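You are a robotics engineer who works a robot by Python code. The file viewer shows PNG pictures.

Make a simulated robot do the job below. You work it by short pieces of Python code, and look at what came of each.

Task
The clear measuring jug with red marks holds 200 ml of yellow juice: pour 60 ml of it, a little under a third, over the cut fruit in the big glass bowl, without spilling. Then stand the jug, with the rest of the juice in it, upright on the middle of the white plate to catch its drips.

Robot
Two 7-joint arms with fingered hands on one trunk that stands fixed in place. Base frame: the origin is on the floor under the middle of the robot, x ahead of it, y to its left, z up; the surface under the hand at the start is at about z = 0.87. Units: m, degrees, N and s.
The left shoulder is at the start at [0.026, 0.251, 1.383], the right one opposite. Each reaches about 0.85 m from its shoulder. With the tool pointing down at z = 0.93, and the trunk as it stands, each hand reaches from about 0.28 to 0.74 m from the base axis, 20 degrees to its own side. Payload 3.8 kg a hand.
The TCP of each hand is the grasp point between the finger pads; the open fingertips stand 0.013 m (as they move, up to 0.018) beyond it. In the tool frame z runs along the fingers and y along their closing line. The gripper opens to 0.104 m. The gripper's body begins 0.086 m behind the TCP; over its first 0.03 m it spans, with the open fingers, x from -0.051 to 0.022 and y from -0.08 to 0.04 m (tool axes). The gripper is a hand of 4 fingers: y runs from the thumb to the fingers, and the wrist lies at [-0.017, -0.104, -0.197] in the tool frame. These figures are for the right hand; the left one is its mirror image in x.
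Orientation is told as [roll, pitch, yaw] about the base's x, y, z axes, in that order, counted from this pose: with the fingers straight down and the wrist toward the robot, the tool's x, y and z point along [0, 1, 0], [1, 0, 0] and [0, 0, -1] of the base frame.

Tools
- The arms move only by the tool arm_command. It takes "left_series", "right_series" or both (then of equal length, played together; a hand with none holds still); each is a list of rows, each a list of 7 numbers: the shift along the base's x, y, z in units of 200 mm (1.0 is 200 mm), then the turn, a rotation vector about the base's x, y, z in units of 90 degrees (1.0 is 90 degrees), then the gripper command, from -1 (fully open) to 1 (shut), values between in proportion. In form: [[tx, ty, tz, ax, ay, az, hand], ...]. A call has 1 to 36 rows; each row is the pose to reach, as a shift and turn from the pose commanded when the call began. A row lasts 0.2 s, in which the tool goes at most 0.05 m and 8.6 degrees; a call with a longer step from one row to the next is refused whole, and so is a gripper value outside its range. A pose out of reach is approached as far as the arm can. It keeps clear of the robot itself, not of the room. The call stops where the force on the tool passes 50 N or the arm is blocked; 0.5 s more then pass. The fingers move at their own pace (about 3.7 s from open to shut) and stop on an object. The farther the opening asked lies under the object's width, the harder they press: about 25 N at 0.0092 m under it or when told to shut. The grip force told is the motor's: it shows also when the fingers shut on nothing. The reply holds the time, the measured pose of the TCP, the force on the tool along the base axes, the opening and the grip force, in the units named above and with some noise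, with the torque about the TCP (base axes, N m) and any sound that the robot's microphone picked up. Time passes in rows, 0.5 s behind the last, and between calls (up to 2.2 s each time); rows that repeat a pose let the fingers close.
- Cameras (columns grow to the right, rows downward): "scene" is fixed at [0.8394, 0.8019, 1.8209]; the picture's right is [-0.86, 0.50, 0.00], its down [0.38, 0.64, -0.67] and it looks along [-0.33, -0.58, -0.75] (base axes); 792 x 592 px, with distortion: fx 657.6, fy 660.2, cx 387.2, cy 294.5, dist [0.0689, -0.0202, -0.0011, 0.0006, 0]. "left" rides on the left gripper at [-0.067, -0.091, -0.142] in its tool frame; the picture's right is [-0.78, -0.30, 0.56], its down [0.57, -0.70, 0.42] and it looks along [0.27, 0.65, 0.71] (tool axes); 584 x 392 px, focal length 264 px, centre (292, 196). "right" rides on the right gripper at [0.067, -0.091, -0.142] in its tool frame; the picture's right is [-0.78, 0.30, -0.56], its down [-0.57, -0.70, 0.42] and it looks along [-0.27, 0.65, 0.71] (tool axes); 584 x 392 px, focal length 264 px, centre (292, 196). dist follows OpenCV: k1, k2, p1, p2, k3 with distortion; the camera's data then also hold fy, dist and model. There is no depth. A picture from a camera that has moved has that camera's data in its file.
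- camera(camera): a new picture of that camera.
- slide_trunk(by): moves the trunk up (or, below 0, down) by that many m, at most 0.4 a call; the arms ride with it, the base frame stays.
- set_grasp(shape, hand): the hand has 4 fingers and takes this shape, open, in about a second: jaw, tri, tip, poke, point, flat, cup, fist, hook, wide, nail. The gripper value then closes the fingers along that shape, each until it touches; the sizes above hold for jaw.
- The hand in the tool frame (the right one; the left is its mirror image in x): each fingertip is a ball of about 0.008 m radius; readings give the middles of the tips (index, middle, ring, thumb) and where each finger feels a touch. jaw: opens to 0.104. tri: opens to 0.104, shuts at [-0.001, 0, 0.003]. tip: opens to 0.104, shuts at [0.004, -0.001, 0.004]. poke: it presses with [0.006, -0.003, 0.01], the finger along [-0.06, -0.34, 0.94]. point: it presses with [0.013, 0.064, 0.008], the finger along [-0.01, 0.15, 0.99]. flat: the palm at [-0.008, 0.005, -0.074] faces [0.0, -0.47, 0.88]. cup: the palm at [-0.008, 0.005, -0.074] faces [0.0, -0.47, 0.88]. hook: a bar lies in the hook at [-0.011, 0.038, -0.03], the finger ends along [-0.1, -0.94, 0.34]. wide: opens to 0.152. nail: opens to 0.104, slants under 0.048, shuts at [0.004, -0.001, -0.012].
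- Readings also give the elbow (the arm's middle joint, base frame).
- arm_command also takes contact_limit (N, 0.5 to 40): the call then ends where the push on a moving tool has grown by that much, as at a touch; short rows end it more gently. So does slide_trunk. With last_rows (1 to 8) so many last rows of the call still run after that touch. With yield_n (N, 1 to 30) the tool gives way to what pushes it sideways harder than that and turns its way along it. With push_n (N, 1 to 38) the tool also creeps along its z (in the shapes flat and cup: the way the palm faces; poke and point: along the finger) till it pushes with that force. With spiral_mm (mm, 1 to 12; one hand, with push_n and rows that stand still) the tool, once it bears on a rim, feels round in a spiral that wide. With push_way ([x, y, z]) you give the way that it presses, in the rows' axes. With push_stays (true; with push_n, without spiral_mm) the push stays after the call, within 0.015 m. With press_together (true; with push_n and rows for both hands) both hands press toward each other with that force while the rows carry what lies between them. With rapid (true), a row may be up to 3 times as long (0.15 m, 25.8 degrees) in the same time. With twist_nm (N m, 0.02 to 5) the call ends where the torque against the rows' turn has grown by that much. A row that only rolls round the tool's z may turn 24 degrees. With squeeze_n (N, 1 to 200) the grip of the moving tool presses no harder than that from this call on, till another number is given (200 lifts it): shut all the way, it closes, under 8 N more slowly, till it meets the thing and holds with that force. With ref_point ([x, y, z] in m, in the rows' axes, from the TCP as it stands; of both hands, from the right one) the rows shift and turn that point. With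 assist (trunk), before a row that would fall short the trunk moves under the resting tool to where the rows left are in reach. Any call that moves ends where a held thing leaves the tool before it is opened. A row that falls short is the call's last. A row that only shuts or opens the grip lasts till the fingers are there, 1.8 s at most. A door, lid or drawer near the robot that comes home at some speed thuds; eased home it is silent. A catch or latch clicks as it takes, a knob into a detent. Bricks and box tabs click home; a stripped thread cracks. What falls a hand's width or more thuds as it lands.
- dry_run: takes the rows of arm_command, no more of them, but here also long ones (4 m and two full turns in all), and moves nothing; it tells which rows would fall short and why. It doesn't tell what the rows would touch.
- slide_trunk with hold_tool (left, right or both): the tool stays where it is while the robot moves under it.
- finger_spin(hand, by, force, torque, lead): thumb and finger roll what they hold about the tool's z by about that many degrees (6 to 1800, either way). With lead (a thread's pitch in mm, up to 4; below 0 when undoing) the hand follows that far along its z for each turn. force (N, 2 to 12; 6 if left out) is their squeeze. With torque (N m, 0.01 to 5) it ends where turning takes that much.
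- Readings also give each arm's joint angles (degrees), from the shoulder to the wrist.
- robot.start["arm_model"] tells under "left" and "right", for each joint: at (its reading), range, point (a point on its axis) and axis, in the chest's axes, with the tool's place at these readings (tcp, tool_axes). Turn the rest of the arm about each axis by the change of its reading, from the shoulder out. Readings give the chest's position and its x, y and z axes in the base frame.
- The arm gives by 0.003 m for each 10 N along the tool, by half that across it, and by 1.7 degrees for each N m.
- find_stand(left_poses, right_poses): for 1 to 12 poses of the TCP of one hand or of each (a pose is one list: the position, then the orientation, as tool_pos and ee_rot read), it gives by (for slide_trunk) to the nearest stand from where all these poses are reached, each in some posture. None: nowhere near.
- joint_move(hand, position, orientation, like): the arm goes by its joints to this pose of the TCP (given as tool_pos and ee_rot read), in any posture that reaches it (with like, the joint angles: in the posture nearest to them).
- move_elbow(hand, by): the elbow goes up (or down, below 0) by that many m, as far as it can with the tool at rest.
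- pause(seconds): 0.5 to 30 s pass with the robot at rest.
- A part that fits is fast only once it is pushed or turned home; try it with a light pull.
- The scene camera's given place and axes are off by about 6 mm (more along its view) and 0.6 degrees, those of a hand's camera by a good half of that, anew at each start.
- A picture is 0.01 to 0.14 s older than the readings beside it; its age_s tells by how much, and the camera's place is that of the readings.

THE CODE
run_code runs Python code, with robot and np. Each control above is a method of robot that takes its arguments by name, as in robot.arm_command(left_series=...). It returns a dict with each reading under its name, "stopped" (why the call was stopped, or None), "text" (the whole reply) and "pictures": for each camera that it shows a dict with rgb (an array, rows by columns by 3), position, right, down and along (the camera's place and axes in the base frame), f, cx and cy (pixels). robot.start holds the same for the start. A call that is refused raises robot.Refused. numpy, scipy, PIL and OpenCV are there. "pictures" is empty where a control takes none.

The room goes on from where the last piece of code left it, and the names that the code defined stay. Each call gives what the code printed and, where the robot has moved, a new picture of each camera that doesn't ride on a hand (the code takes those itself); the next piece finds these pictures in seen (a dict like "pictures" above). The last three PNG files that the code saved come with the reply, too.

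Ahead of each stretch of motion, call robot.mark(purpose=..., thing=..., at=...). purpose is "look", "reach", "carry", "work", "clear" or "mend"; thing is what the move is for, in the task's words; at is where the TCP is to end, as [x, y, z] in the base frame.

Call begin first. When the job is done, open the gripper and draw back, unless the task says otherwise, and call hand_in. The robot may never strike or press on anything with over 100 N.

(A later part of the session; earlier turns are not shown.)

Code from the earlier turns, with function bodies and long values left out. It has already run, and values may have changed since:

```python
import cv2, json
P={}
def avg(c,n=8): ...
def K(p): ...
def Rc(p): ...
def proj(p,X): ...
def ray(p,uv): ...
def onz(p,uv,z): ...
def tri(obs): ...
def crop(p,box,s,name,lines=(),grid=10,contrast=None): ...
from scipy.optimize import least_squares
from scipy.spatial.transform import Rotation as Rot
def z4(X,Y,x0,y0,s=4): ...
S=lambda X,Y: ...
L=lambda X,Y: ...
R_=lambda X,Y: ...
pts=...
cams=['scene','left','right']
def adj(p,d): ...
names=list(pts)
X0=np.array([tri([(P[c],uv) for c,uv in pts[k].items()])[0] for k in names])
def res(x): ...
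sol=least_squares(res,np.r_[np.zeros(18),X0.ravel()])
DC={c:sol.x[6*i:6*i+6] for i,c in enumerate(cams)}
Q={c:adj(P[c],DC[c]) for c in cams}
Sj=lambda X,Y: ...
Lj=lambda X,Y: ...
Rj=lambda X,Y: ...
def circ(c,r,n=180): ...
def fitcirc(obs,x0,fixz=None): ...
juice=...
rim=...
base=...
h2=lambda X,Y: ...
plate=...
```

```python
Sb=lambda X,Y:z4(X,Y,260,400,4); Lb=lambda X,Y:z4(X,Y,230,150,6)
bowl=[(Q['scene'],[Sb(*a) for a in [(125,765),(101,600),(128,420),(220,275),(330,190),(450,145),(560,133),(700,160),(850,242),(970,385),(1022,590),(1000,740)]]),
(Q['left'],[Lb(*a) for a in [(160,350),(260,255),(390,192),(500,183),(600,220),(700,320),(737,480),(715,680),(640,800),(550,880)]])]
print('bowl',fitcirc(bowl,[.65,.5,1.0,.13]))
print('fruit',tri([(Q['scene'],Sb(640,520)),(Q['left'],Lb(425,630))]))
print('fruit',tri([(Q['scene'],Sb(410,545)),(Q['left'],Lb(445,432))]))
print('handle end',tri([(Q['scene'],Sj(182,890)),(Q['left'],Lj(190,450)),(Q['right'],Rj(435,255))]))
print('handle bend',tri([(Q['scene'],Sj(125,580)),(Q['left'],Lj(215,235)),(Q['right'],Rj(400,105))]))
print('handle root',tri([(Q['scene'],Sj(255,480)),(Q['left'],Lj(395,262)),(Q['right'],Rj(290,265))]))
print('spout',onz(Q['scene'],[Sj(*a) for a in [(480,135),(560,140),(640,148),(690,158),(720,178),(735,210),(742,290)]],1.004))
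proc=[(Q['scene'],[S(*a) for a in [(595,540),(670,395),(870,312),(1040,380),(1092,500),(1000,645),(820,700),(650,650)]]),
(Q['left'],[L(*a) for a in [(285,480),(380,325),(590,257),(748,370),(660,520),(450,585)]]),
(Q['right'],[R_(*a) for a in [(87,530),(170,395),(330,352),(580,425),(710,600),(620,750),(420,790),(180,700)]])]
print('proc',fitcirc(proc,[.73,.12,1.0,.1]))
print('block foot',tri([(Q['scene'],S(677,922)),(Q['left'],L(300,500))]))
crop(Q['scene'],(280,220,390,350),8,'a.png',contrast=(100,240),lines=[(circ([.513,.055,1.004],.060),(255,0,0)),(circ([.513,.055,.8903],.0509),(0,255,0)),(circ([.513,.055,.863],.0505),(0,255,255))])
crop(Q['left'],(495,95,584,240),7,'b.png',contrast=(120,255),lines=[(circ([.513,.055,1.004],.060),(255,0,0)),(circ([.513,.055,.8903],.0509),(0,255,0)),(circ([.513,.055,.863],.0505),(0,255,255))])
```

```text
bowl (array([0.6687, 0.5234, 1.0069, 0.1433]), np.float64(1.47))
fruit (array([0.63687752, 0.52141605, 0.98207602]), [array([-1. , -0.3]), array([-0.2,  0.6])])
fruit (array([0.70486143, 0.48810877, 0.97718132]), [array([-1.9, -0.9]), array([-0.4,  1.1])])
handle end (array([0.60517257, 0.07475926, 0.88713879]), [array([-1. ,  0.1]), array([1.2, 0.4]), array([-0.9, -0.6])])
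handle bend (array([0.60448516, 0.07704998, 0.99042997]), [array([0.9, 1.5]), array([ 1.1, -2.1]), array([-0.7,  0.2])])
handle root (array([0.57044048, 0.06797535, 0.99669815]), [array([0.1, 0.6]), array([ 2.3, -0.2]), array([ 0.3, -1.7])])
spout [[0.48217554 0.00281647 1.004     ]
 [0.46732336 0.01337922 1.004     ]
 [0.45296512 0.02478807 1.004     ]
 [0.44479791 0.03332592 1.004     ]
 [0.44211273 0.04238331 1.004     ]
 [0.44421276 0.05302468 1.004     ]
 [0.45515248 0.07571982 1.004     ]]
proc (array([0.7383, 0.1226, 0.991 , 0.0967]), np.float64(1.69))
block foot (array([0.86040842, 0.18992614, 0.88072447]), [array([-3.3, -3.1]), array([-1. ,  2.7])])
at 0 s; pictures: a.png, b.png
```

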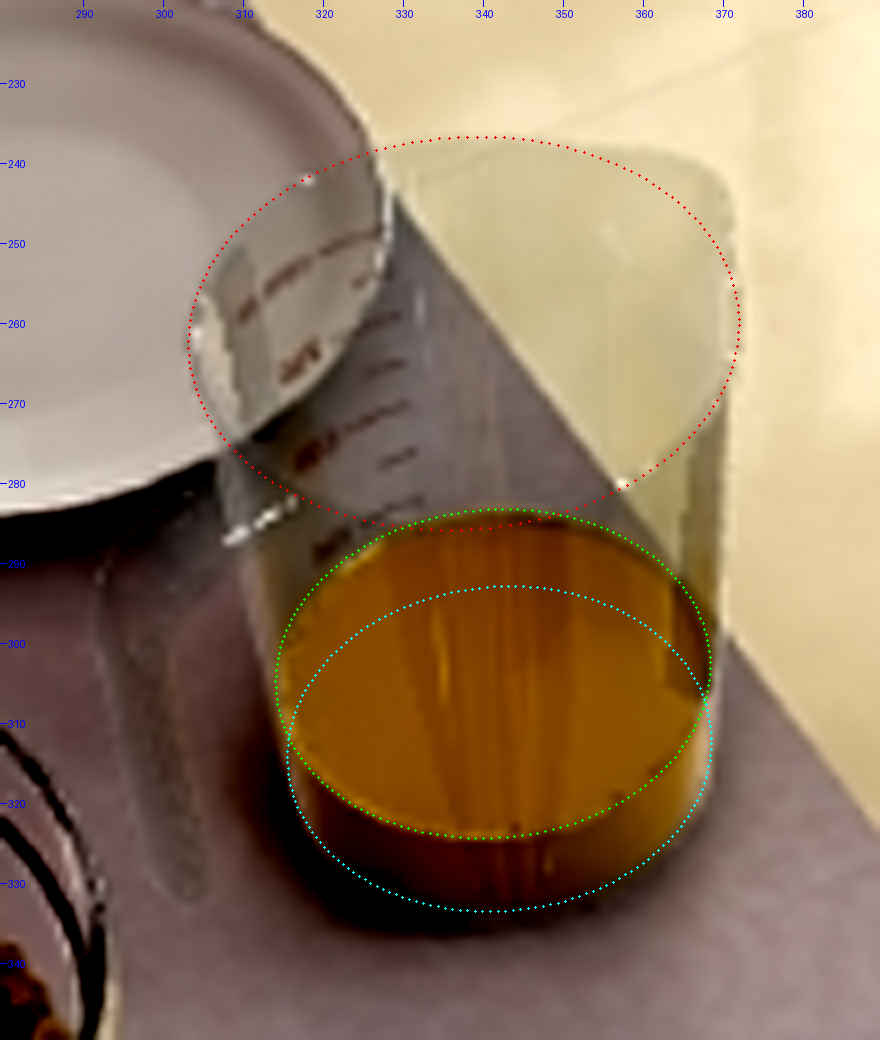

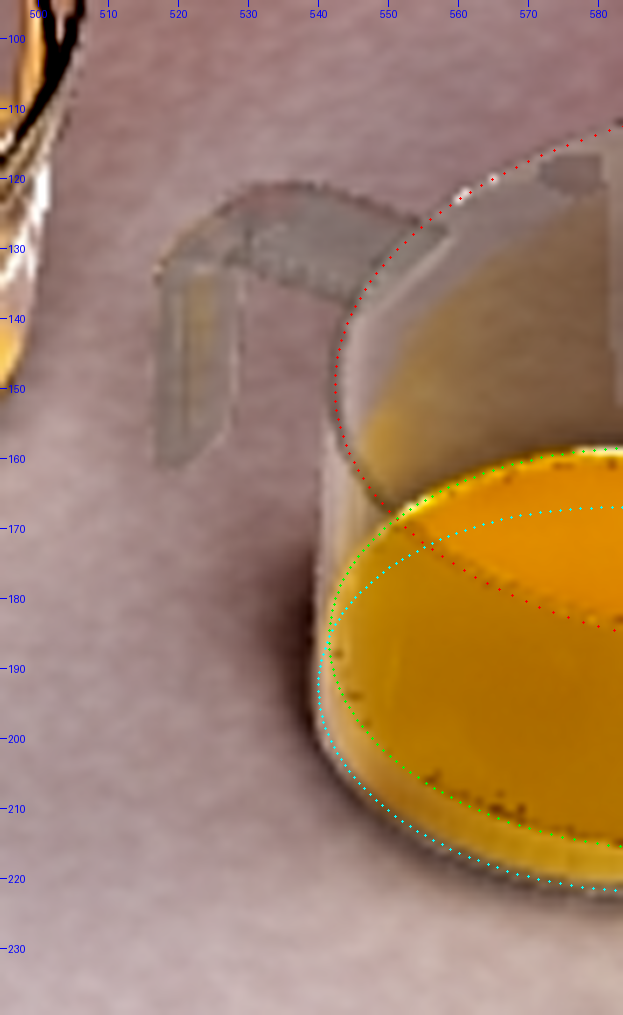

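```python
R0=np.array([[0,1,0],[1,0,0],[0,0,-1.]]).T
def Rof(rpy): return Rot.from_euler('xyz',rpy,degrees=True).as_matrix()@R0
def rpy(R): return Rot.from_matrix(R@R0.T).as_euler('xyz',degrees=True)
AM=robot.start['arm_model']['left']
CH=np.array(robot.start['chest position']); CA=np.array(robot.start['chest axes']).T
q0=np.array(AM['at']); rng=np.array(AM['range'])
def fk(q,dz=0):
    R=np.eye(3); t=np.zeros(3); ps=[]
    for i in range(7):
        p=np.array(AM['point'][i]); a=np.array(AM['axis'][i]); a=a/np.linalg.norm(a)
        ps.append(R@p+t)
        Ri=cv2.Rodrigues(a*np.radians(q[i]-q0[i]))[0]
        t=t+R@(p-Ri@p); R=R@Ri
    tcp=R@np.array(AM['tcp'])+t; Rt=R@np.array(AM['tool_axes']).T
    o=CH+[0,0,dz]
    return CA@tcp+o,CA@Rt,[CA@p+o for p in ps]
print(fk(q0)[0],rpy(fk(q0)[1]),fk(q0)[2][3])
def ik(p,R,qi,dz=0,w=1e-4):
    mid=rng.mean(1); half=(rng[:,1]-rng[:,0])/2
    def f(q):
        a,b,_=fk(q,dz)
        return np.r_[(a-p)*10,Rot.from_matrix(b@R.T).as_rotvec()*2,0.02*((q-mid)/half)**3,w*(q-qi)]
    s=least_squares(f,np.clip(qi,rng[:,0]+1,rng[:,1]-1),bounds=(rng[:,0],rng[:,1]))
    return s.x,np.linalg.norm(s.fun[:6])
def Rz(a): return Rot.from_euler('z',a,degrees=True).as_matrix()
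def Ry(a): return Rot.from_euler('y',a,degrees=True).as_matrix()
# jug frame: origin base centre, x to spout, z up
JB=np.array([.513,.055,.862]); SP=192.7; LIP=np.array([.073,0,.142])
def grasp(delta,phi,h,dep=0.):
    R=Rof([-90+phi,0,SP-180+delta]); a=R[:,2].copy(); a[2]=0; a/=np.linalg.norm(a)
    p=JB+[0,0,h]+a*dep
    return p,R,Rz(SP).T@(p-JB),Rz(SP).T@R
def pourpose(lip,az,tilt,gp,gR):
    Rj=Rz(az)@Ry(tilt); o=np.array(lip)-Rj@LIP
    return o+Rj@gp,Rj@gR
BOWL=np.array([.669,.523,1.007])
for dz in [0,-.1,-.2]:
    p,R,gp,gR=grasp(8,8,.078)
    qg,e=ik(p,R,q0,dz); print('dz',dz,'grasp',np.round(qg),round(e,3),np.round(fk(qg,dz)[2][3],2))
    for az in [-130,-110,-90,-70,-50]:
        q=qg
        for tilt in [0,40,80]:
            pp,RR=pourpose([.645,.515,1.06+(80-tilt)/80*.12],az,tilt,gp,gR)
            q,e=ik(pp,RR,q,dz)
            if tilt!=40: print('  ',az,tilt,np.round(q),round(e,3),'elb',np.round(fk(q,dz)[2][3],2),'wr',np.round(fk(q,dz)[2][5],2))
for z in [1.45,1.5,1.55,1.6]: print(np.round(onz(Q['scene'],[(723,372),(355,590),(791,388)],z),3).tolist())
print(proj(Q['scene'],[[.645,.515,1.06],[.645,.515,.98],[.645,.6,1.1]]))
```

```text
[0.45505324 0.38174994 1.30669111] [-5.85181405e-05 -1.03117525e-01 -5.68276854e-03] [0.17183589 0.52759657 1.30064284]
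dz 0 grasp [ 18.  23. -54.  71.  52.  19.  65.] 0.0 [0.13 0.35 1.1 ]
   -130 0 [ 56.  48. -74.  31.  50.  23. 119.] 0.001 elb [0.23 0.47 1.25] wr [0.47 0.59 1.13]
   -130 80 [ 49.  36. -37.  11.  23.  67.  58.] 0.937 elb [0.24 0.42 1.22] wr [0.45 0.58 1.07]
   -110 0 [ 37.  50. -43.  59. 134.  25.  18.] 0.0 elb [0.17 0.49 1.22] wr [0.46 0.52 1.13]
   -110 80 [ 48.  35. -49.  11.  48.  68.  41.] 0.58 elb [0.24 0.42 1.21] wr [0.44 0.57 1.05]
   -90 0 [ 25.  26.   0.  67. 130.  37. -21.] 0.0 elb [0.17 0.39 1.13] wr [0.46 0.46 1.13]
   -90 80 [ 45.  30. -29.  11.  43.  70.  24.] 0.271 elb [0.24 0.4  1.2 ] wr [0.44 0.54 1.02]
   -70 0 [ 31.  12.  10.  65. 108.  52. -18.] 0.0 elb [0.21 0.32 1.12] wr [0.5  0.4  1.13]
   -70 80 [ 44.  24. -16.  11.  45.  75.   3.] 0.066 elb [0.25 0.38 1.18] wr [0.46 0.49 1.  ]
   -50 0 [41.  6. 13. 50. 93. 72. -7.] 0.0 elb [0.25 0.29 1.16] wr [0.54 0.35 1.13]
   -50 80 [ 44.  17.  -1.  13.  44.  83. -17.] 0.015 elb [0.26 0.34 1.18] wr [0.48 0.43 1.  ]
dz -0.1 grasp [  4.  14. -24.  95.  57. -11.  43.] 0.0 [0.07 0.32 0.97]
   -130 0 [ 39.  38.   4.  54.  77. -25.  35.] 0.0 elb [0.2  0.45 1.1 ] wr [0.47 0.59 1.13]
   -130 80 [  60.   30.   74.   11.   83.  -74. -109.] 0.629 elb [0.26 0.44 1.15] wr [0.47 0.61 1.04]
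   -110 0 [ 34.  20.  25.  74.  14. -28.  73.] 0.0 elb [0.21 0.37 1.05] wr [0.46 0.52 1.13]
   -110 80 [ 53.  33.   8.  11. -14.  67.  52.] 0.243 elb [0.26 0.43 1.14] wr [0.47 0.6  1.01]
   -90 0 [ 35.   6.  31.  81. -34. -32. 104.] 0.0 elb [0.23 0.3  1.03] wr [0.46 0.46 1.13]
   -90 80 [ 42.  21.  35.  35. -26.  56.  39.] 0.0 elb [0.24 0.38 1.08] wr [0.46 0.56 0.99]
   -70 0 [ 34.  11.  14.  79. -63. -56. 141.] 0.0 elb [0.22 0.32 1.04] wr [0.5  0.4  1.13]
   -70 80 [ 34.  43. -36.  55. -97. -67. 157.] 0.0 elb [0.18 0.46 1.09] wr [0.46 0.49 0.99]
   -50 0 [ 42.  10.   4.  66. -75. -80. 156.] 0.0 elb [0.26 0.31 1.06] wr [0.54 0.35 1.13]
   -50 80 [  31.   33.  -23.   59. -100.  -73.  133.] 0.0 elb [0.19 0.42 1.06] wr [0.48 0.43 0.99]
dz -0.2 grasp [  5.  12. -19. 111.  32. -29.  68.] 0.0 [0.08 0.31 0.87]
   -130 0 [ 45.  42.   4.  63.  59. -34.  57.] 0.0 elb [0.21 0.47 1.03] wr [0.47 0.59 1.13]
   -130 80 [ 65.  40. -32.  11.   8.  66.  71.] 0.399 elb [0.27 0.45 1.1 ] wr [0.49 0.62 1.01]
   -110 0 [ 39.  27.  18.  80.  10. -42.  85.] 0.0 elb [0.22 0.41 0.98] wr [0.46 0.52 1.13]
   -110 80 [57. 37. -4. 21. -6. 60. 57.] 0.002 elb [0.25 0.44 1.06] wr [0.49 0.62 0.99]
   -90 0 [ 40.  15.  21.  88. -27. -48. 104.] 0.0 elb [0.24 0.34 0.96] wr [0.46 0.46 1.13]
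   -90 80 [ 40.  19.  34.  59. -35.  36.  51.] 0.0 elb [0.23 0.37 0.97] wr [0.46 0.56 0.99]
   -70 0 [ 42.  12.  13.  85. -56. -63. 126.] 0.0 elb [0.25 0.32 0.97] wr [0.5  0.4  1.13]
   -70 80 [ 31.  47. -21.  73. -93. -53. 142.] 0.0 elb [0.16 0.48 1.  ] wr [0.46 0.49 0.99]
   -50 0 [ 49.   9.   7.  74. -75. -81. 141.] 0.0 elb [0.28 0.31 0.99] wr [0.54 0.35 1.13]
   -50 80 [ 30.  36. -15.  76. -94. -63. 117.] 0.0 elb [0.18 0.43 0.97] wr [0.48 0.43 0.99]
[[0.516, 0.687, 1.45], [0.798, 0.687, 1.45], [0.489, 0.718, 1.45]]
[[0.56, 0.702, 1.5], [0.804, 0.702, 1.5], [0.536, 0.729, 1.5]]
[[0.604, 0.718, 1.55], [0.81, 0.717, 1.55], [0.584, 0.74, 1.55]]
[[0.647, 0.733, 1.6], [0.816, 0.733, 1.6], [0.631, 0.751, 1.6]]
[[412.09433288 501.69592048]
 [410.61675027 528.81765271]
 [454.16272367 551.2270277 ]]
at 0 s; pictures: none, as the robot has not moved
```

```python
print('handle edges',np.round((onz(Q['right'],[Rj(222,245),Rj(335,105),Rj(362,270),Rj(468,125)],.997)-JB)@Rz(12.7),4))
print('handle end',np.round((onz(Q['left'],[Lj(155,462),Lj(232,425),Lj(180,467)],.886)-JB)@Rz(12.7),4))
# volume model
def mkgrid(r0=.049,r1=.0585,zb=.002,H=.142,n=70):
    xs=(np.arange(n*2)+.5)/n-1
    zs=zb+(np.arange(140)+.5)/140*(H-zb)
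    r=r0+(r1-r0)*(zs-zb)/(H-zb)
    return zs,r,(H-zb)/140
def vol(tilt,crest,g=None):
    zs,r,dz=g or mkgrid()
    t=np.radians(tilt); lev=-crest[0]*np.sin(t)+crest[1]*np.cos(t)
    x=(zs*np.cos(t)-lev)/np.sin(t); u=np.clip(x/r,-1,1)
    return np.sum(r*r*(np.arccos(u)-u*np.sqrt(1-u*u)))*dz*1e6
from scipy.optimize import brentq
for crest in [(.0585,.142),(.071,.142),(.071,.138),(.0565,.112)]:
    print(crest,[round(brentq(lambda t:vol(t,crest)-v,30,100),1) for v in (200,170,150,140,130)])
SPH=[((0,-.063,0),.009),((0,-.07,-.035),.012),((0,-.058,-.08),.02),((.017,-.03,-.10),.04),((.017,-.065,-.145),.042),((.017,-.104,-.197),.05),((-.067,-.091,-.142),.03)]
rimB=circ(BOWL,.145)
def clear(p,R):
    return [round(np.min(np.linalg.norm(rimB-(p+R@np.array(c)),axis=1))-r,3) for c,r in SPH]
for delta in [8,12]:
  for phi in [0,10]:
    p,R,gp,gR=grasp(delta,phi,.078,.003)
    for lip in [[.645,.515,1.06],[.63,.52,1.06],[.63,.52,1.075]]:
        print(delta,phi,lip,clear(*pourpose(lip,-70,72,gp,gR)))
print(robot.dry_run(right_series=[[0,0,1.0,0,0,0,-1]])['text'])
print(robot.dry_run(right_series=[[0,0,.6,0,0,0,-1]])['text'])
```

```text
handle edges [[ 0.0572  0.0102  0.135 ]
 [ 0.0886  0.0088  0.135 ]
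 [ 0.0596 -0.0113  0.135 ]
 [ 0.0928 -0.0125  0.135 ]]
handle end [[ 0.1004  0.0054  0.024 ]
 [ 0.0941 -0.012   0.024 ]
 [ 0.0952  0.0039  0.024 ]]
(0.0585, 0.142) [69.1, 70.8, 72.1, 72.7, 73.3]
(0.071, 0.142) [62.2, 63.9, 65.0, 65.6, 66.3]
(0.071, 0.138) [61.1, 62.9, 64.1, 64.7, 65.3]
(0.0565, 0.112) [61.3, 63.7, 65.4, 66.3, 67.2]
8 0 [0.645, 0.515, 1.06] [np.float64(0.081), np.float64(0.063), np.float64(0.03), np.float64(0.016), np.float64(-0.009), np.float64(0.022), np.float64(-0.01)]
8 0 [0.63, 0.52, 1.06] [np.float64(0.07), np.float64(0.049), np.float64(0.021), np.float64(0.019), np.float64(0.005), np.float64(0.036), np.float64(-0.004)]
8 0 [0.63, 0.52, 1.075] [np.float64(0.079), np.float64(0.059), np.float64(0.035), np.float64(0.033), np.float64(0.013), np.float64(0.032), np.float64(0.009)]
8 10 [0.645, 0.515, 1.06] [np.float64(0.081), np.float64(0.068), np.float64(0.038), np.float64(0.022), np.float64(-0.01), np.float64(0.012), np.float64(-0.001)]
8 10 [0.63, 0.52, 1.06] [np.float64(0.07), np.float64(0.054), np.float64(0.029), np.float64(0.022), np.float64(0.001), np.float64(0.025), np.float64(-0.001)]
8 10 [0.63, 0.52, 1.075] [np.float64(0.079), np.float64(0.063), np.float64(0.042), np.float64(0.037), np.float64(0.011), np.float64(0.023), np.float64(0.014)]
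12 0 [0.645, 0.515, 1.06] [np.float64(0.082), np.float64(0.066), np.float64(0.03), np.float64(0.01), np.float64(-0.018), np.float64(0.018), np.float64(-0.019)]
12 0 [0.63, 0.52, 1.06] [np.float64(0.071), np.float64(0.052), np.float64(0.02), np.float64(0.012), np.float64(-0.004), np.float64(0.031), np.float64(-0.015)]
12 0 [0.63, 0.52, 1.075] [np.float64(0.081), np.float64(0.06), np.float64(0.033), np.float64(0.027), np.float64(0.002), np.float64(0.025), np.float64(-0.002)]
12 10 [0.645, 0.515, 1.06] [np.float64(0.082), np.float64(0.071), np.float64(0.039), np.float64(0.017), np.float64(-0.02), np.float64(0.007), np.float64(-0.006)]
12 10 [0.63, 0.52, 1.06] [np.float64(0.071), np.float64(0.057), np.float64(0.028), np.float64(0.016), np.float64(-0.009), np.float64(0.019), np.float64(-0.009)]
12 10 [0.63, 0.52, 1.075] [np.float64(0.081), np.float64(0.065), np.float64(0.041), np.float64(0.031), np.float64(0.001), np.float64(0.015), np.float64(0.006)]
every row is in reach
right fingertips at the last pose, as now bent (base frame): [[0.645, -0.094, 1.456], [0.646, -0.117, 1.455], [0.645, -0.141, 1.459], [0.526, -0.106, 1.458]]
every row is in reach
right fingertips at the last pose, as now bent (base frame): [[0.645, -0.094, 1.376], [0.646, -0.117, 1.375], [0.645, -0.141, 1.379], [0.526, -0.106, 1.378]]
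at 0 s; pictures: scene
```

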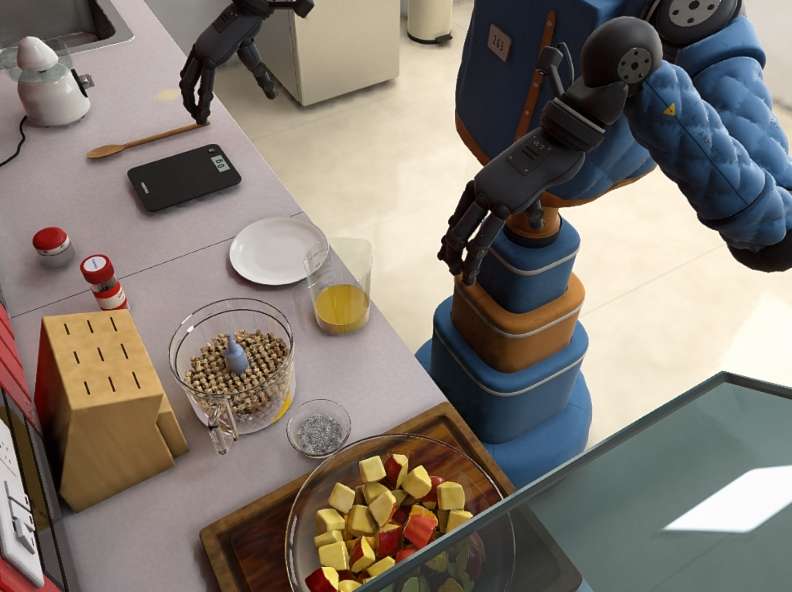

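```python
def sph_outline(p,c,r,n=60):
    d=c-p['position']; d/=np.linalg.norm(d); a=np.cross(d,[0,0,1]); a/=np.linalg.norm(a); b=np.cross(d,a)
    t=np.linspace(0,2*np.pi,n); return c+r*(np.outer(np.cos(t),a)+np.outer(np.sin(t),b))
pl=np.array(robot.start['left_tool_pos']); Rl=Rof(robot.start['left_ee_rot'])
pr=np.array(robot.start['right_tool_pos']); Rr=Rof(robot.start['right_ee_rot'])
crop(Q['scene'],(420,0,792,300),4,'a.png',grid=20,contrast=(0,160),lines=[(sph_outline(Q['scene'],pl+Rl@np.array(c),r),(0,255,0)) for c,r in SPH])
crop(Q['scene'],(160,0,330,140),7,'b.png',grid=20,contrast=(0,160),lines=[(sph_outline(Q['scene'],pr+Rr@(np.array(c)*[-1,1,1]),r),(0,255,0)) for c,r in SPH])
```

```text
at 0 s; pictures: a.png, b.png
```

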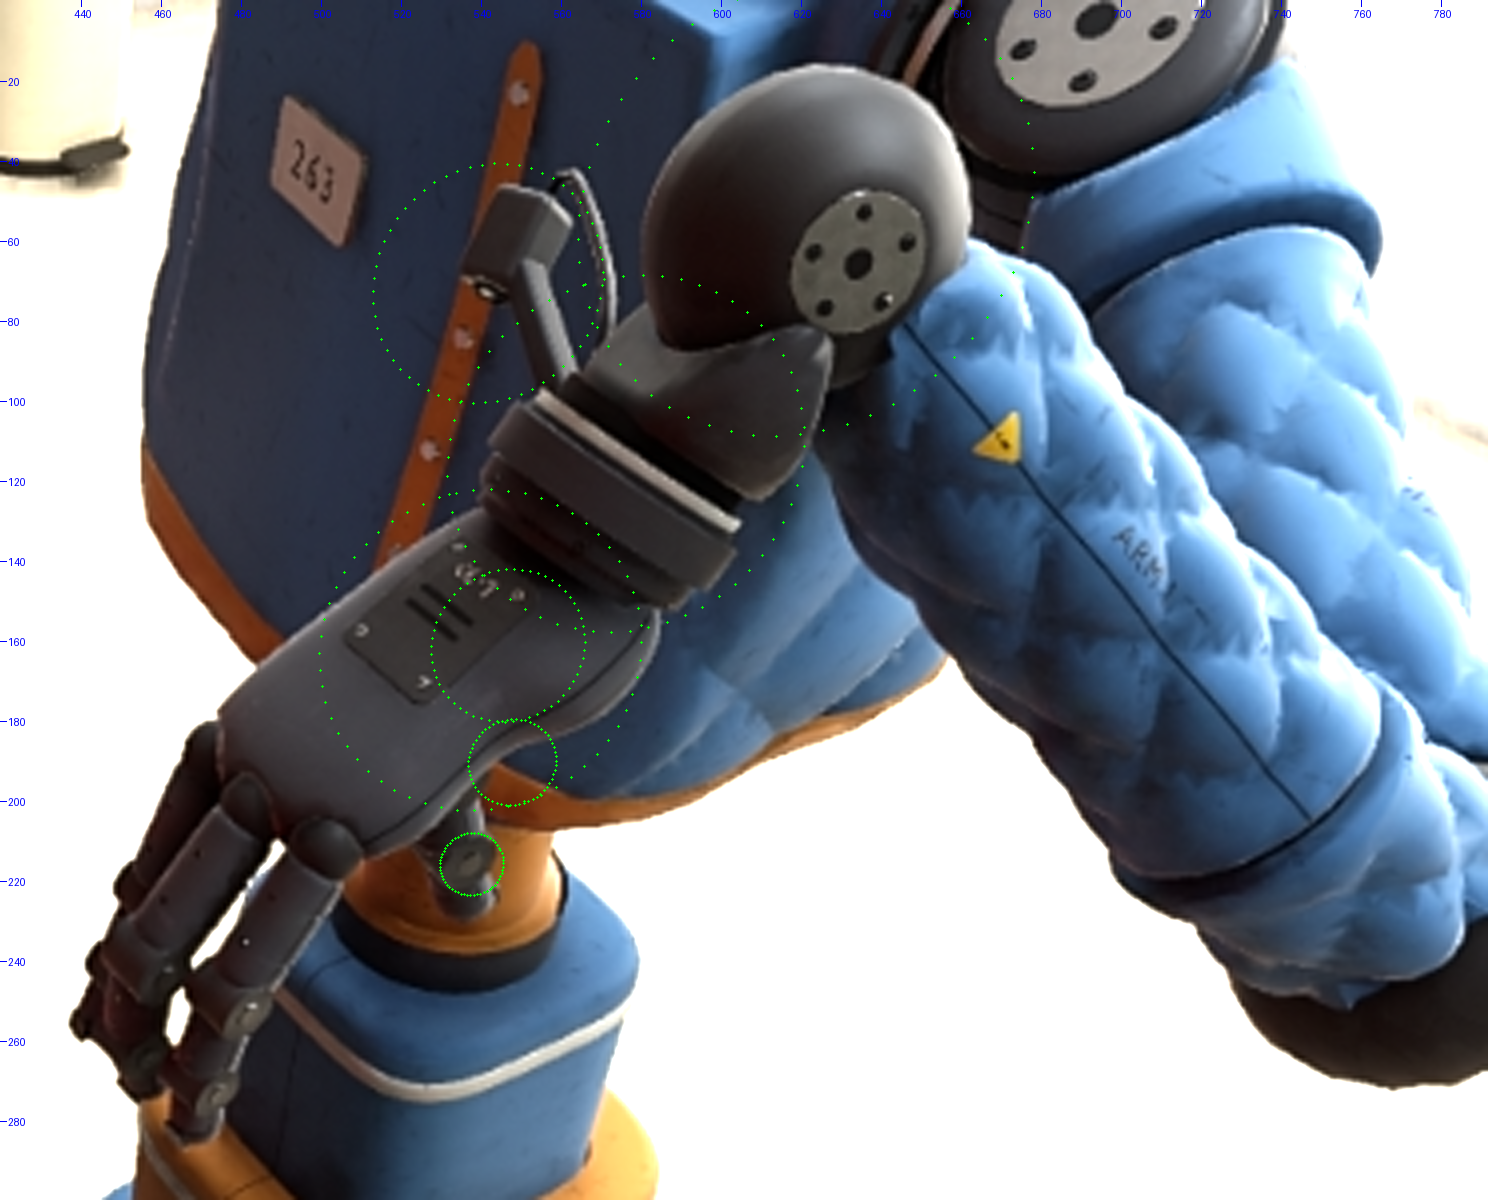

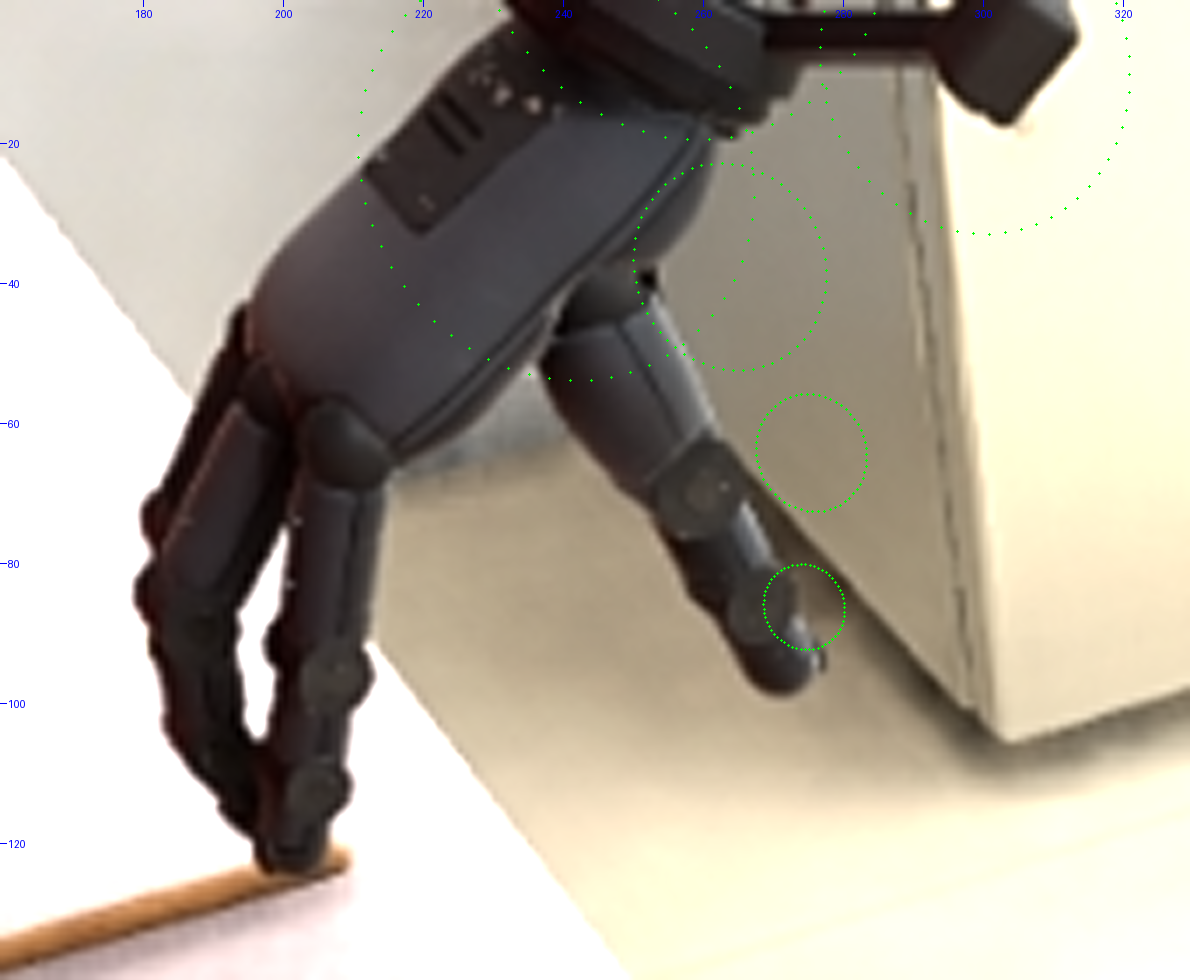

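```python
r=robot.camera(camera='scene'); print(r.keys())
robot.mark(purpose='look',thing='measuring jug',at=[0.46,0.382,1.304])
r=robot.pause(seconds=2); print(r['text']); print({k:v for k,v in r.items() if 'force' in k or 'torque' in k})
```

```text
dict_keys(['stopped', 'text', 'taken', 'pictures'])
time: 2.0
left_tool_pos: [0.4598, 0.3821, 1.3043]
left_ee_rot: [-0.1, 0.2, 0.2]
left_contact_force: [0.7, -0.6, -0.9]
left_mean force: [-0.06, 0.02, 0.07]
left_ft_torque: [0.02, 0.0, -0.02]
left_width: 0.1036
left_finger_force: 0.0
left_shape: jaw
left_fingertips: [[-0.0121, 0.059, 0.003], [0.0106, 0.0597, 0.004], [0.0352, 0.0601, 0.0004], [0.0007, -0.0594, 0.0011]]
left_joint angles: [51.8, 60.4, -15.1, 116.6, 64.3, -103.0, 31.2]
left_elbow: [0.1752, 0.5259, 1.2994]
right_tool_pos: [0.5873, -0.1056, 1.2581]
right_ee_rot: [-0.1, 0.1, 0.1]
right_contact_force: [-0.7, 0.1, 0.0]
right_mean force: [-0.11, -0.02, -0.06]
right_ft_torque: [0.01, 0.01, 0.0]
right_width: 0.1039
right_finger_force: 0.0
right_shape: jaw
right_fingertips: [[0.0119, 0.0584, 0.003], [-0.0108, 0.0595, 0.0041], [-0.0345, 0.0589, 0.0007], [0.0, -0.0593, 0.0011]]
right_joint angles: [79.3, 22.9, -60.2, 91.2, 46.2, -95.1, 54.1]
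right_elbow: [0.3282, -0.3502, 1.3373]
trunk travel left (down, up): [-0.534, 0.223]
chest position: [0.0093, 0.0016, 1.3826]
chest axes: [[0.9998, 0.0, -0.0183], [0.0, 1.0, -0.0009], [0.0183, 0.0009, 0.9998]]
{'left_contact_force': [0.7, -0.6, -0.9], 'left_mean force': [-0.06, 0.02, 0.07], 'left_ft_torque': [0.02, 0.0, -0.02], 'left_finger_force': 0.0, 'right_contact_force': [-0.7, 0.1, 0.0], 'right_mean force': [-0.11, -0.02, -0.06], 'right_ft_torque': [0.01, 0.01, 0.0], 'right_finger_force': 0.0}
at 2 s; pictures: scene
```

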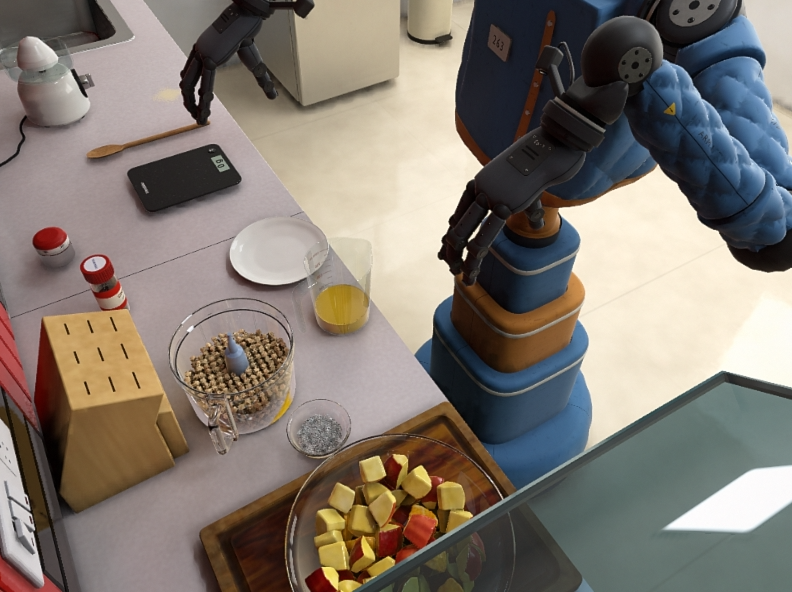

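```python
SPH=[((0,-.03,-.05),.018),((.017,-.03,-.10),.036),((.017,-.065,-.145),.035),((.017,-.104,-.197),.038),((-.067,-.095,-.15),.022)]
def hgrasp(delta,h=.088,rad=.094):
    R=Rof([-90,0,SP-180+delta]); p=JB+Rz(SP)@np.array([-rad,0,h])-R[:,2]*.002
    return p,R,Rz(SP).T@(p-JB),Rz(SP).T@R
pg,Rg,gp,gR=hgrasp(5); print(pg,rpy(Rg))
for dz in [-.15,-.2]:
    qg,e=ik(pg,Rg,np.array([20,20,-20,100,50,-30,60.]),dz); print('dz',dz,'grasp',np.round(qg),round(e,3),np.round(fk(qg,dz)[2][3],2))
    for az in [-90,-70,-50,-35]:
        q=qg
        for tilt in [20,45,75]:
            pp,RR=pourpose([.665,.50,1.05+max(0,(65-tilt))/65*.13],az,tilt,gp,gR)
            q,e=ik(pp,RR,q,dz)
            print('  ',az,tilt,np.round(q),round(e,3),'elb',np.round(fk(q,dz)[2][3],2),'wr',np.round(fk(q,dz)[2][5],2),min(clear(pp,RR)))
    for az in [192.7,205,220]:
        Rj=Rz(az); pp=np.array([.549,-.152,.868])+Rj@gp
        q,e=ik(pp,Rj@gR,qg,dz); print('  plate',az,np.round(q),round(e,3),'elb',np.round(fk(q,dz)[2][3],2),'wr',np.round(fk(q,dz)[2][5],2))
```

```text
[0.60409218 0.07757087 0.95      ] [-90.    0.   17.7]
dz -0.15 grasp [ 19.  10. -16.  79.  93. -22.  12.] 0.0 [0.15 0.3  0.94]
   -90 20 [ 39.  34.  10.  59. 112.  15. -21.] 0.0 elb [0.21 0.43 1.04] wr [0.48 0.57 1.09] 0.06
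   -90 45 [ 41.  46. -16.  52.  74.  29.  20.] 0.0 elb [0.2  0.48 1.08] wr [0.48 0.58 1.07] 0.049
   -90 75 [ 44.  50. -26.  54.  54.  40.  20.] 0.0 elb [0.19 0.49 1.09] wr [0.48 0.58 1.08] 0.051
   -70 20 [ 35.  17.  25.  76. 104.  31. -40.] 0.0 elb [0.22 0.36 1.  ] wr [0.46 0.5  1.09] 0.064
   -70 45 [ 31.  26.  15.  74.  82.  29. -27.] 0.0 elb [0.19 0.4  1.  ] wr [0.46 0.51 1.07] 0.054
   -70 75 [ 29.  35.   2.  74.  64.  30. -25.] 0.0 elb [0.18 0.44 1.02] wr [0.46 0.51 1.08] 0.057
   -50 20 [ 34.  11.  19.  82.  90.  55. -38.] 0.0 elb [0.22 0.32 0.98] wr [0.48 0.43 1.09] 0.069
   -50 45 [ 29.  18.  13.  82.  82.  50. -45.] 0.0 elb [0.2  0.36 0.98] wr [0.47 0.44 1.07] 0.06
   -50 75 [ 29.  24.   6.  82.  73.  41. -58.] 0.0 elb [0.19 0.38 0.99] wr [0.47 0.44 1.08] 0.062
   -35 20 [ 37.   6.  17.  79.  78.  72. -37.] 0.0 elb [0.23 0.29 0.99] wr [0.5  0.38 1.09] 0.072
   -35 45 [ 32.  12.  10.  81.  74.  66. -52.] 0.0 elb [0.21 0.33 0.98] wr [0.49 0.39 1.07] 0.063
   -35 75 [ 32.  18.   3.  81.  71.  54. -71.] 0.0 elb [0.21 0.35 0.99] wr [0.49 0.39 1.08] 0.065
  plate 192.7 [ 46.  -2. -61.  50.  80.  14.  49.] 0.0 elb [0.26 0.21 1.02] wr [0.48 0.03 0.94]
  plate 205 [ 37.  -3. -53.  60. 107.  23.  10.] 0.0 elb [0.23 0.21 0.98] wr [0.44 0.01 0.94]
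  plate 220 [ 32.  -6. -53.  65. 111.  42.   1.] 0.0 elb [0.21 0.19 0.97] wr [ 0.41 -0.03  0.94]
dz -0.2 grasp [ 29.  27. -39.  88.  65.  -5.  63.] 0.0 [0.18 0.38 0.93]
   -90 20 [ 50.  19.  37.  63.   9. -10.  49.] 0.0 elb [0.27 0.37 1.  ] wr [0.48 0.57 1.09] 0.06
   -90 45 [44. 31. 19. 58.  9.  9. 52.] 0.0 elb [0.23 0.42 1.  ] wr [0.48 0.58 1.07] 0.049
   -90 75 [42. 37.  8. 59.  1. 25. 47.] 0.0 elb [0.22 0.45 1.01] wr [0.48 0.58 1.08] 0.051
   -70 20 [ 39.  17.  25.  80. -65. -32. 126.] 0.0 elb [0.23 0.36 0.96] wr [0.46 0.5  1.09] 0.064
   -70 45 [ 34.  27.  16.  78. -85. -27. 138.] 0.0 elb [0.2  0.4  0.96] wr [0.46 0.51 1.07] 0.054
   -70 75 [ 33.  46.  -9.  78. -91. -35. 141.] 0.0 elb [0.17 0.48 1.01] wr [0.46 0.51 1.08] 0.057
   -50 20 [ 37.  13.  18.  86.  96.  56. -47.] 0.0 elb [0.23 0.33 0.95] wr [0.48 0.43 1.09] 0.069
   -50 45 [ 33.  19.  13.  86.  88.  48. -55.] 0.0 elb [0.21 0.36 0.94] wr [0.47 0.44 1.07] 0.06
   -50 75 [ 32.  24.   8.  86.  81.  36. -68.] 0.0 elb [0.2  0.38 0.95] wr [0.47 0.44 1.08] 0.062
   -35 20 [ 40.   7.  16.  83.  80.  71. -45.] 0.0 elb [0.25 0.3  0.95] wr [0.5  0.38 1.09] 0.072
   -35 45 [ 36.  13.  10.  85.  77.  64. -60.] 0.0 elb [0.23 0.33 0.94] wr [0.49 0.39 1.07] 0.063
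   -35 75 [ 35.  19.   4.  85.  76.  51. -80.] 0.0 elb [0.22 0.36 0.95] wr [0.49 0.39 1.08] 0.065
  plate 192.7 [ 36.  -9. -34.  61.  29.  -6.  74.] 0.0 elb [0.23 0.19 0.94] wr [0.48 0.03 0.94]
  plate 205 [ 26. -18. -22.  70. -25. -10. 109.] 0.001 elb [0.18 0.14 0.92] wr [0.44 0.01 0.94]
  plate 220 [ 29.  -9. -44.  74. -64. -38. 163.] 0.001 elb [0.19 0.18 0.91] wr [ 0.41 -0.03  0.94]
at 2 s; pictures: none, as the robot has not moved
```

```python
from scipy.spatial.transform import Slerp
def show(r,h='left'):
    print('t',r['time'],'stopped',r['stopped'],{k[len(h)+1:]:v for k,v in r.items() if k.startswith(h+'_')})
    ex=[l for l in r['text'].split('\n') if not l.startswith(('left_','right_','time','chest axes'))]
    print(ex)
robot.mark(purpose='reach',thing='measuring jug',at=[0.46,0.382,1.134])
r=robot.slide_trunk(by=-0.17,hold_tool='right'); show(r); show(r,'right')
CMD={'left':(np.array(r['left_tool_pos']),Rof(r['left_ee_rot'])),'right':(np.array(r['right_tool_pos']),Rof(r['right_ee_rot']))}
def rows(path,h='left'):
    p0,Rr0=CMD[h]
    return [[*map(float,(p-p0)/.2),*map(float,Rot.from_matrix(R@Rr0.T).as_rotvec(degrees=True)/90),float(g)] for p,R,g in path]
def go(path,h='left',**kw):
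    r=robot.arm_command(**{h+'_series':rows(path,h)},**kw)
    if r['stopped'] is None: CMD[h]=(path[-1][0].copy(),path[-1][1].copy())
    else: CMD[h]=(np.array(r[h+'_tool_pos']),Rof(r[h+'_ee_rot']))
    show(r,h); print('cmd',np.round(CMD[h][0],4),np.round(rpy(CMD[h][1]),1))
    return r
def ss(t): t=np.clip(t,0,1); return t*t*(3-2*t)
def slerp(Ra,Rb,s): return Rot.from_rotvec(Rot.from_matrix(Rb@Ra.T).as_rotvec()*s).as_matrix()@Ra
def bez(ps,s):
    ps=[np.array(p,float) for p in ps]
    while len(ps)>1: ps=[a*(1-s)+b*s for a,b in zip(ps,ps[1:])]
    return ps[0]
gw=lambda w:1-2*w/.104
tang=Rz(12.7)@np.array([0,-1,0.]); radial=Rz(12.7)@np.array([1,0,0.])
ppre=pg-tang*.062-radial*.008+[0,0,.003]
p0,Ra=CMD['left']; n=20
path=[(bez([p0,[.50,.31,1.10],[.56,.23,.96],ppre],ss(i/n)),slerp(Ra,Rg,ss(i/(n-2))),gw(.030)) for i in range(1,n+1)]
print(ppre); print(robot.dry_run(left_series=rows(path))['text'])
for p,R,g in path[::3]: print(np.round(p,3),clear(p,R),np.round(p+R@[.017,-.104,-.197],3))
```

```text
t 5.2 stopped None {'tool_pos': [0.4591, 0.3819, 1.1359], 'ee_rot': [-0.1, 0.2, 0.2], 'contact_force': [0.3, -0.6, -0.1], 'ft_torque': [0.0, 0.01, 0.05], 'width': 0.1036, 'finger_force': 0.0, 'shape': 'jaw', 'fingertips': [[-0.0121, 0.059, 0.003], [0.0106, 0.0597, 0.004], [0.0352, 0.0601, 0.0004], [0.0007, -0.0594, 0.0011]], 'joint angles': [52.3, 65.6, -12.6, 121.5, 68.7, -101.3, 34.4], 'elbow': [0.1722, 0.5413, 1.1398]}
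['trunk travel left (down, up): [-0.364, 0.393]', 'chest position: [0.034, 0.0014, 1.2132]']
t 5.2 stopped None {'tool_pos': [0.5865, -0.104, 1.2589], 'ee_rot': [-0.1, 0.1, 0.1], 'contact_force': [-0.4, 0.0, 0.5], 'ft_torque': [0.0, 0.0, 0.03], 'width': 0.1039, 'finger_force': 0.2, 'shape': 'jaw', 'fingertips': [[0.0119, 0.0584, 0.003], [-0.0108, 0.0595, 0.0041], [-0.0349, 0.0601, 0.0007], [0.0, -0.0593, 0.0011]], 'joint angles': [101.3, 16.9, -52.5, 81.5, 55.0, -109.4, 48.6], 'elbow': [0.3621, -0.323, 1.2678]}
['trunk travel left (down, up): [-0.364, 0.393]', 'chest position: [0.034, 0.0014, 1.2132]']
[0.58265744 0.13629524 0.953     ]
every row is in reach
left fingertips at the last pose, as now bent (base frame): [[0.639, 0.151, 0.965], [0.64, 0.151, 0.942], [0.639, 0.154, 0.918], [0.525, 0.117, 0.953]]
[0.46  0.38  1.135] [np.float64(0.204), np.float64(0.224), np.float64(0.279), np.float64(0.339), np.float64(0.335)] [0.356 0.4   1.332]
[0.472 0.359 1.122] [np.float64(0.191), np.float64(0.204), np.float64(0.257), np.float64(0.314), np.float64(0.324)] [0.362 0.411 1.309]
[0.497 0.319 1.086] [np.float64(0.16), np.float64(0.155), np.float64(0.2), np.float64(0.251), np.float64(0.285)] [0.374 0.421 1.242]
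[0.528 0.267 1.034] [np.float64(0.133), np.float64(0.097), np.float64(0.127), np.float64(0.163), np.float64(0.222)] [0.389 0.411 1.134]
[0.556 0.212 0.985] [np.float64(0.15), np.float64(0.097), np.float64(0.105), np.float64(0.122), np.float64(0.174)] [0.405 0.373 1.022]
[0.574 0.165 0.959] [np.float64(0.19), np.float64(0.14), np.float64(0.14), np.float64(0.147), np.float64(0.171)] [0.417 0.323 0.952]
[0.582 0.138 0.953] [np.float64(0.213), np.float64(0.164), np.float64(0.162), np.float64(0.165), np.float64(0.184)] [0.423 0.294 0.936]
at 5 s; pictures: scene
```

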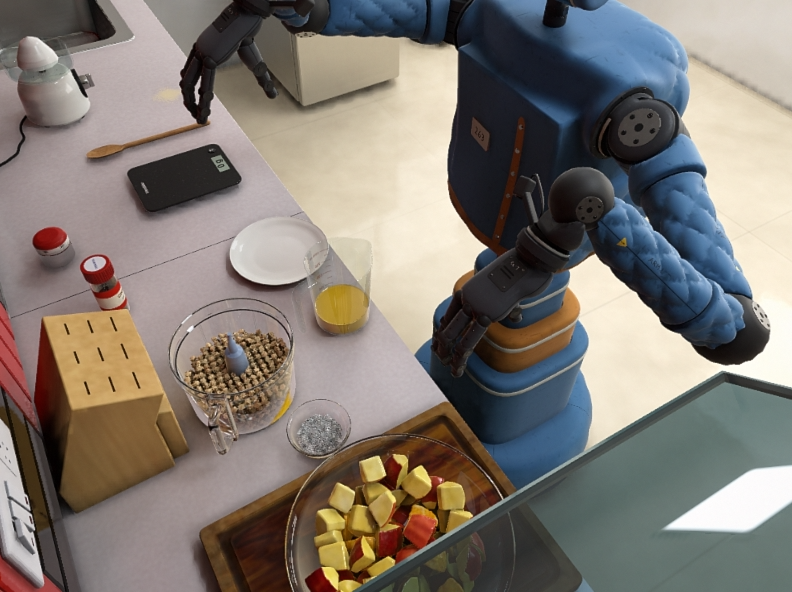

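```python
P1={c:avg(c,6) for c in ['scene','left','right']}; st1=r
robot.mark(purpose='reach',thing='measuring jug',at=list(map(float,pg)))
r=go(path); st2=r
P2={c:avg(c,8) for c in ['scene','left','right']}
crop(P2['scene'],(200,200,480,420),5,'a.png',grid=20)
crop(P2['left'],(0,0,584,392),2,'b.png',grid=20)
crop(P2['right'],(0,150,160,392),5,'c.png',grid=20)
```

```text
t 10.1 stopped None {'tool_pos': [0.5824, 0.1359, 0.9542], 'ee_rot': [-89.9, -0.2, 17.9], 'contact_force': [0.2, -0.4, -0.7], 'ft_torque': [-0.02, 0.03, 0.0], 'width': 0.0312, 'finger_force': 0.1, 'shape': 'jaw', 'fingertips': [[-0.009, 0.0233, 0.0044], [0.0114, 0.0227, 0.004], [0.0311, 0.0231, 0.001], [0.0003, -0.0244, 0.0033]], 'joint angles': [12.8, 13.5, -6.2, 95.6, 83.2, -29.8, 24.0], 'elbow': [0.1243, 0.3226, 0.9062]}
["left joints allow a turn about the tool's z of: [0.0, 0.0]", 'trunk travel left (down, up): [-0.364, 0.393]', 'chest position: [0.0346, -0.0003, 1.2133]']
cmd [0.5827 0.1363 0.953 ] [-90.    0.   17.7]
at 10 s; pictures: scene, a.png, b.png, c.png
```

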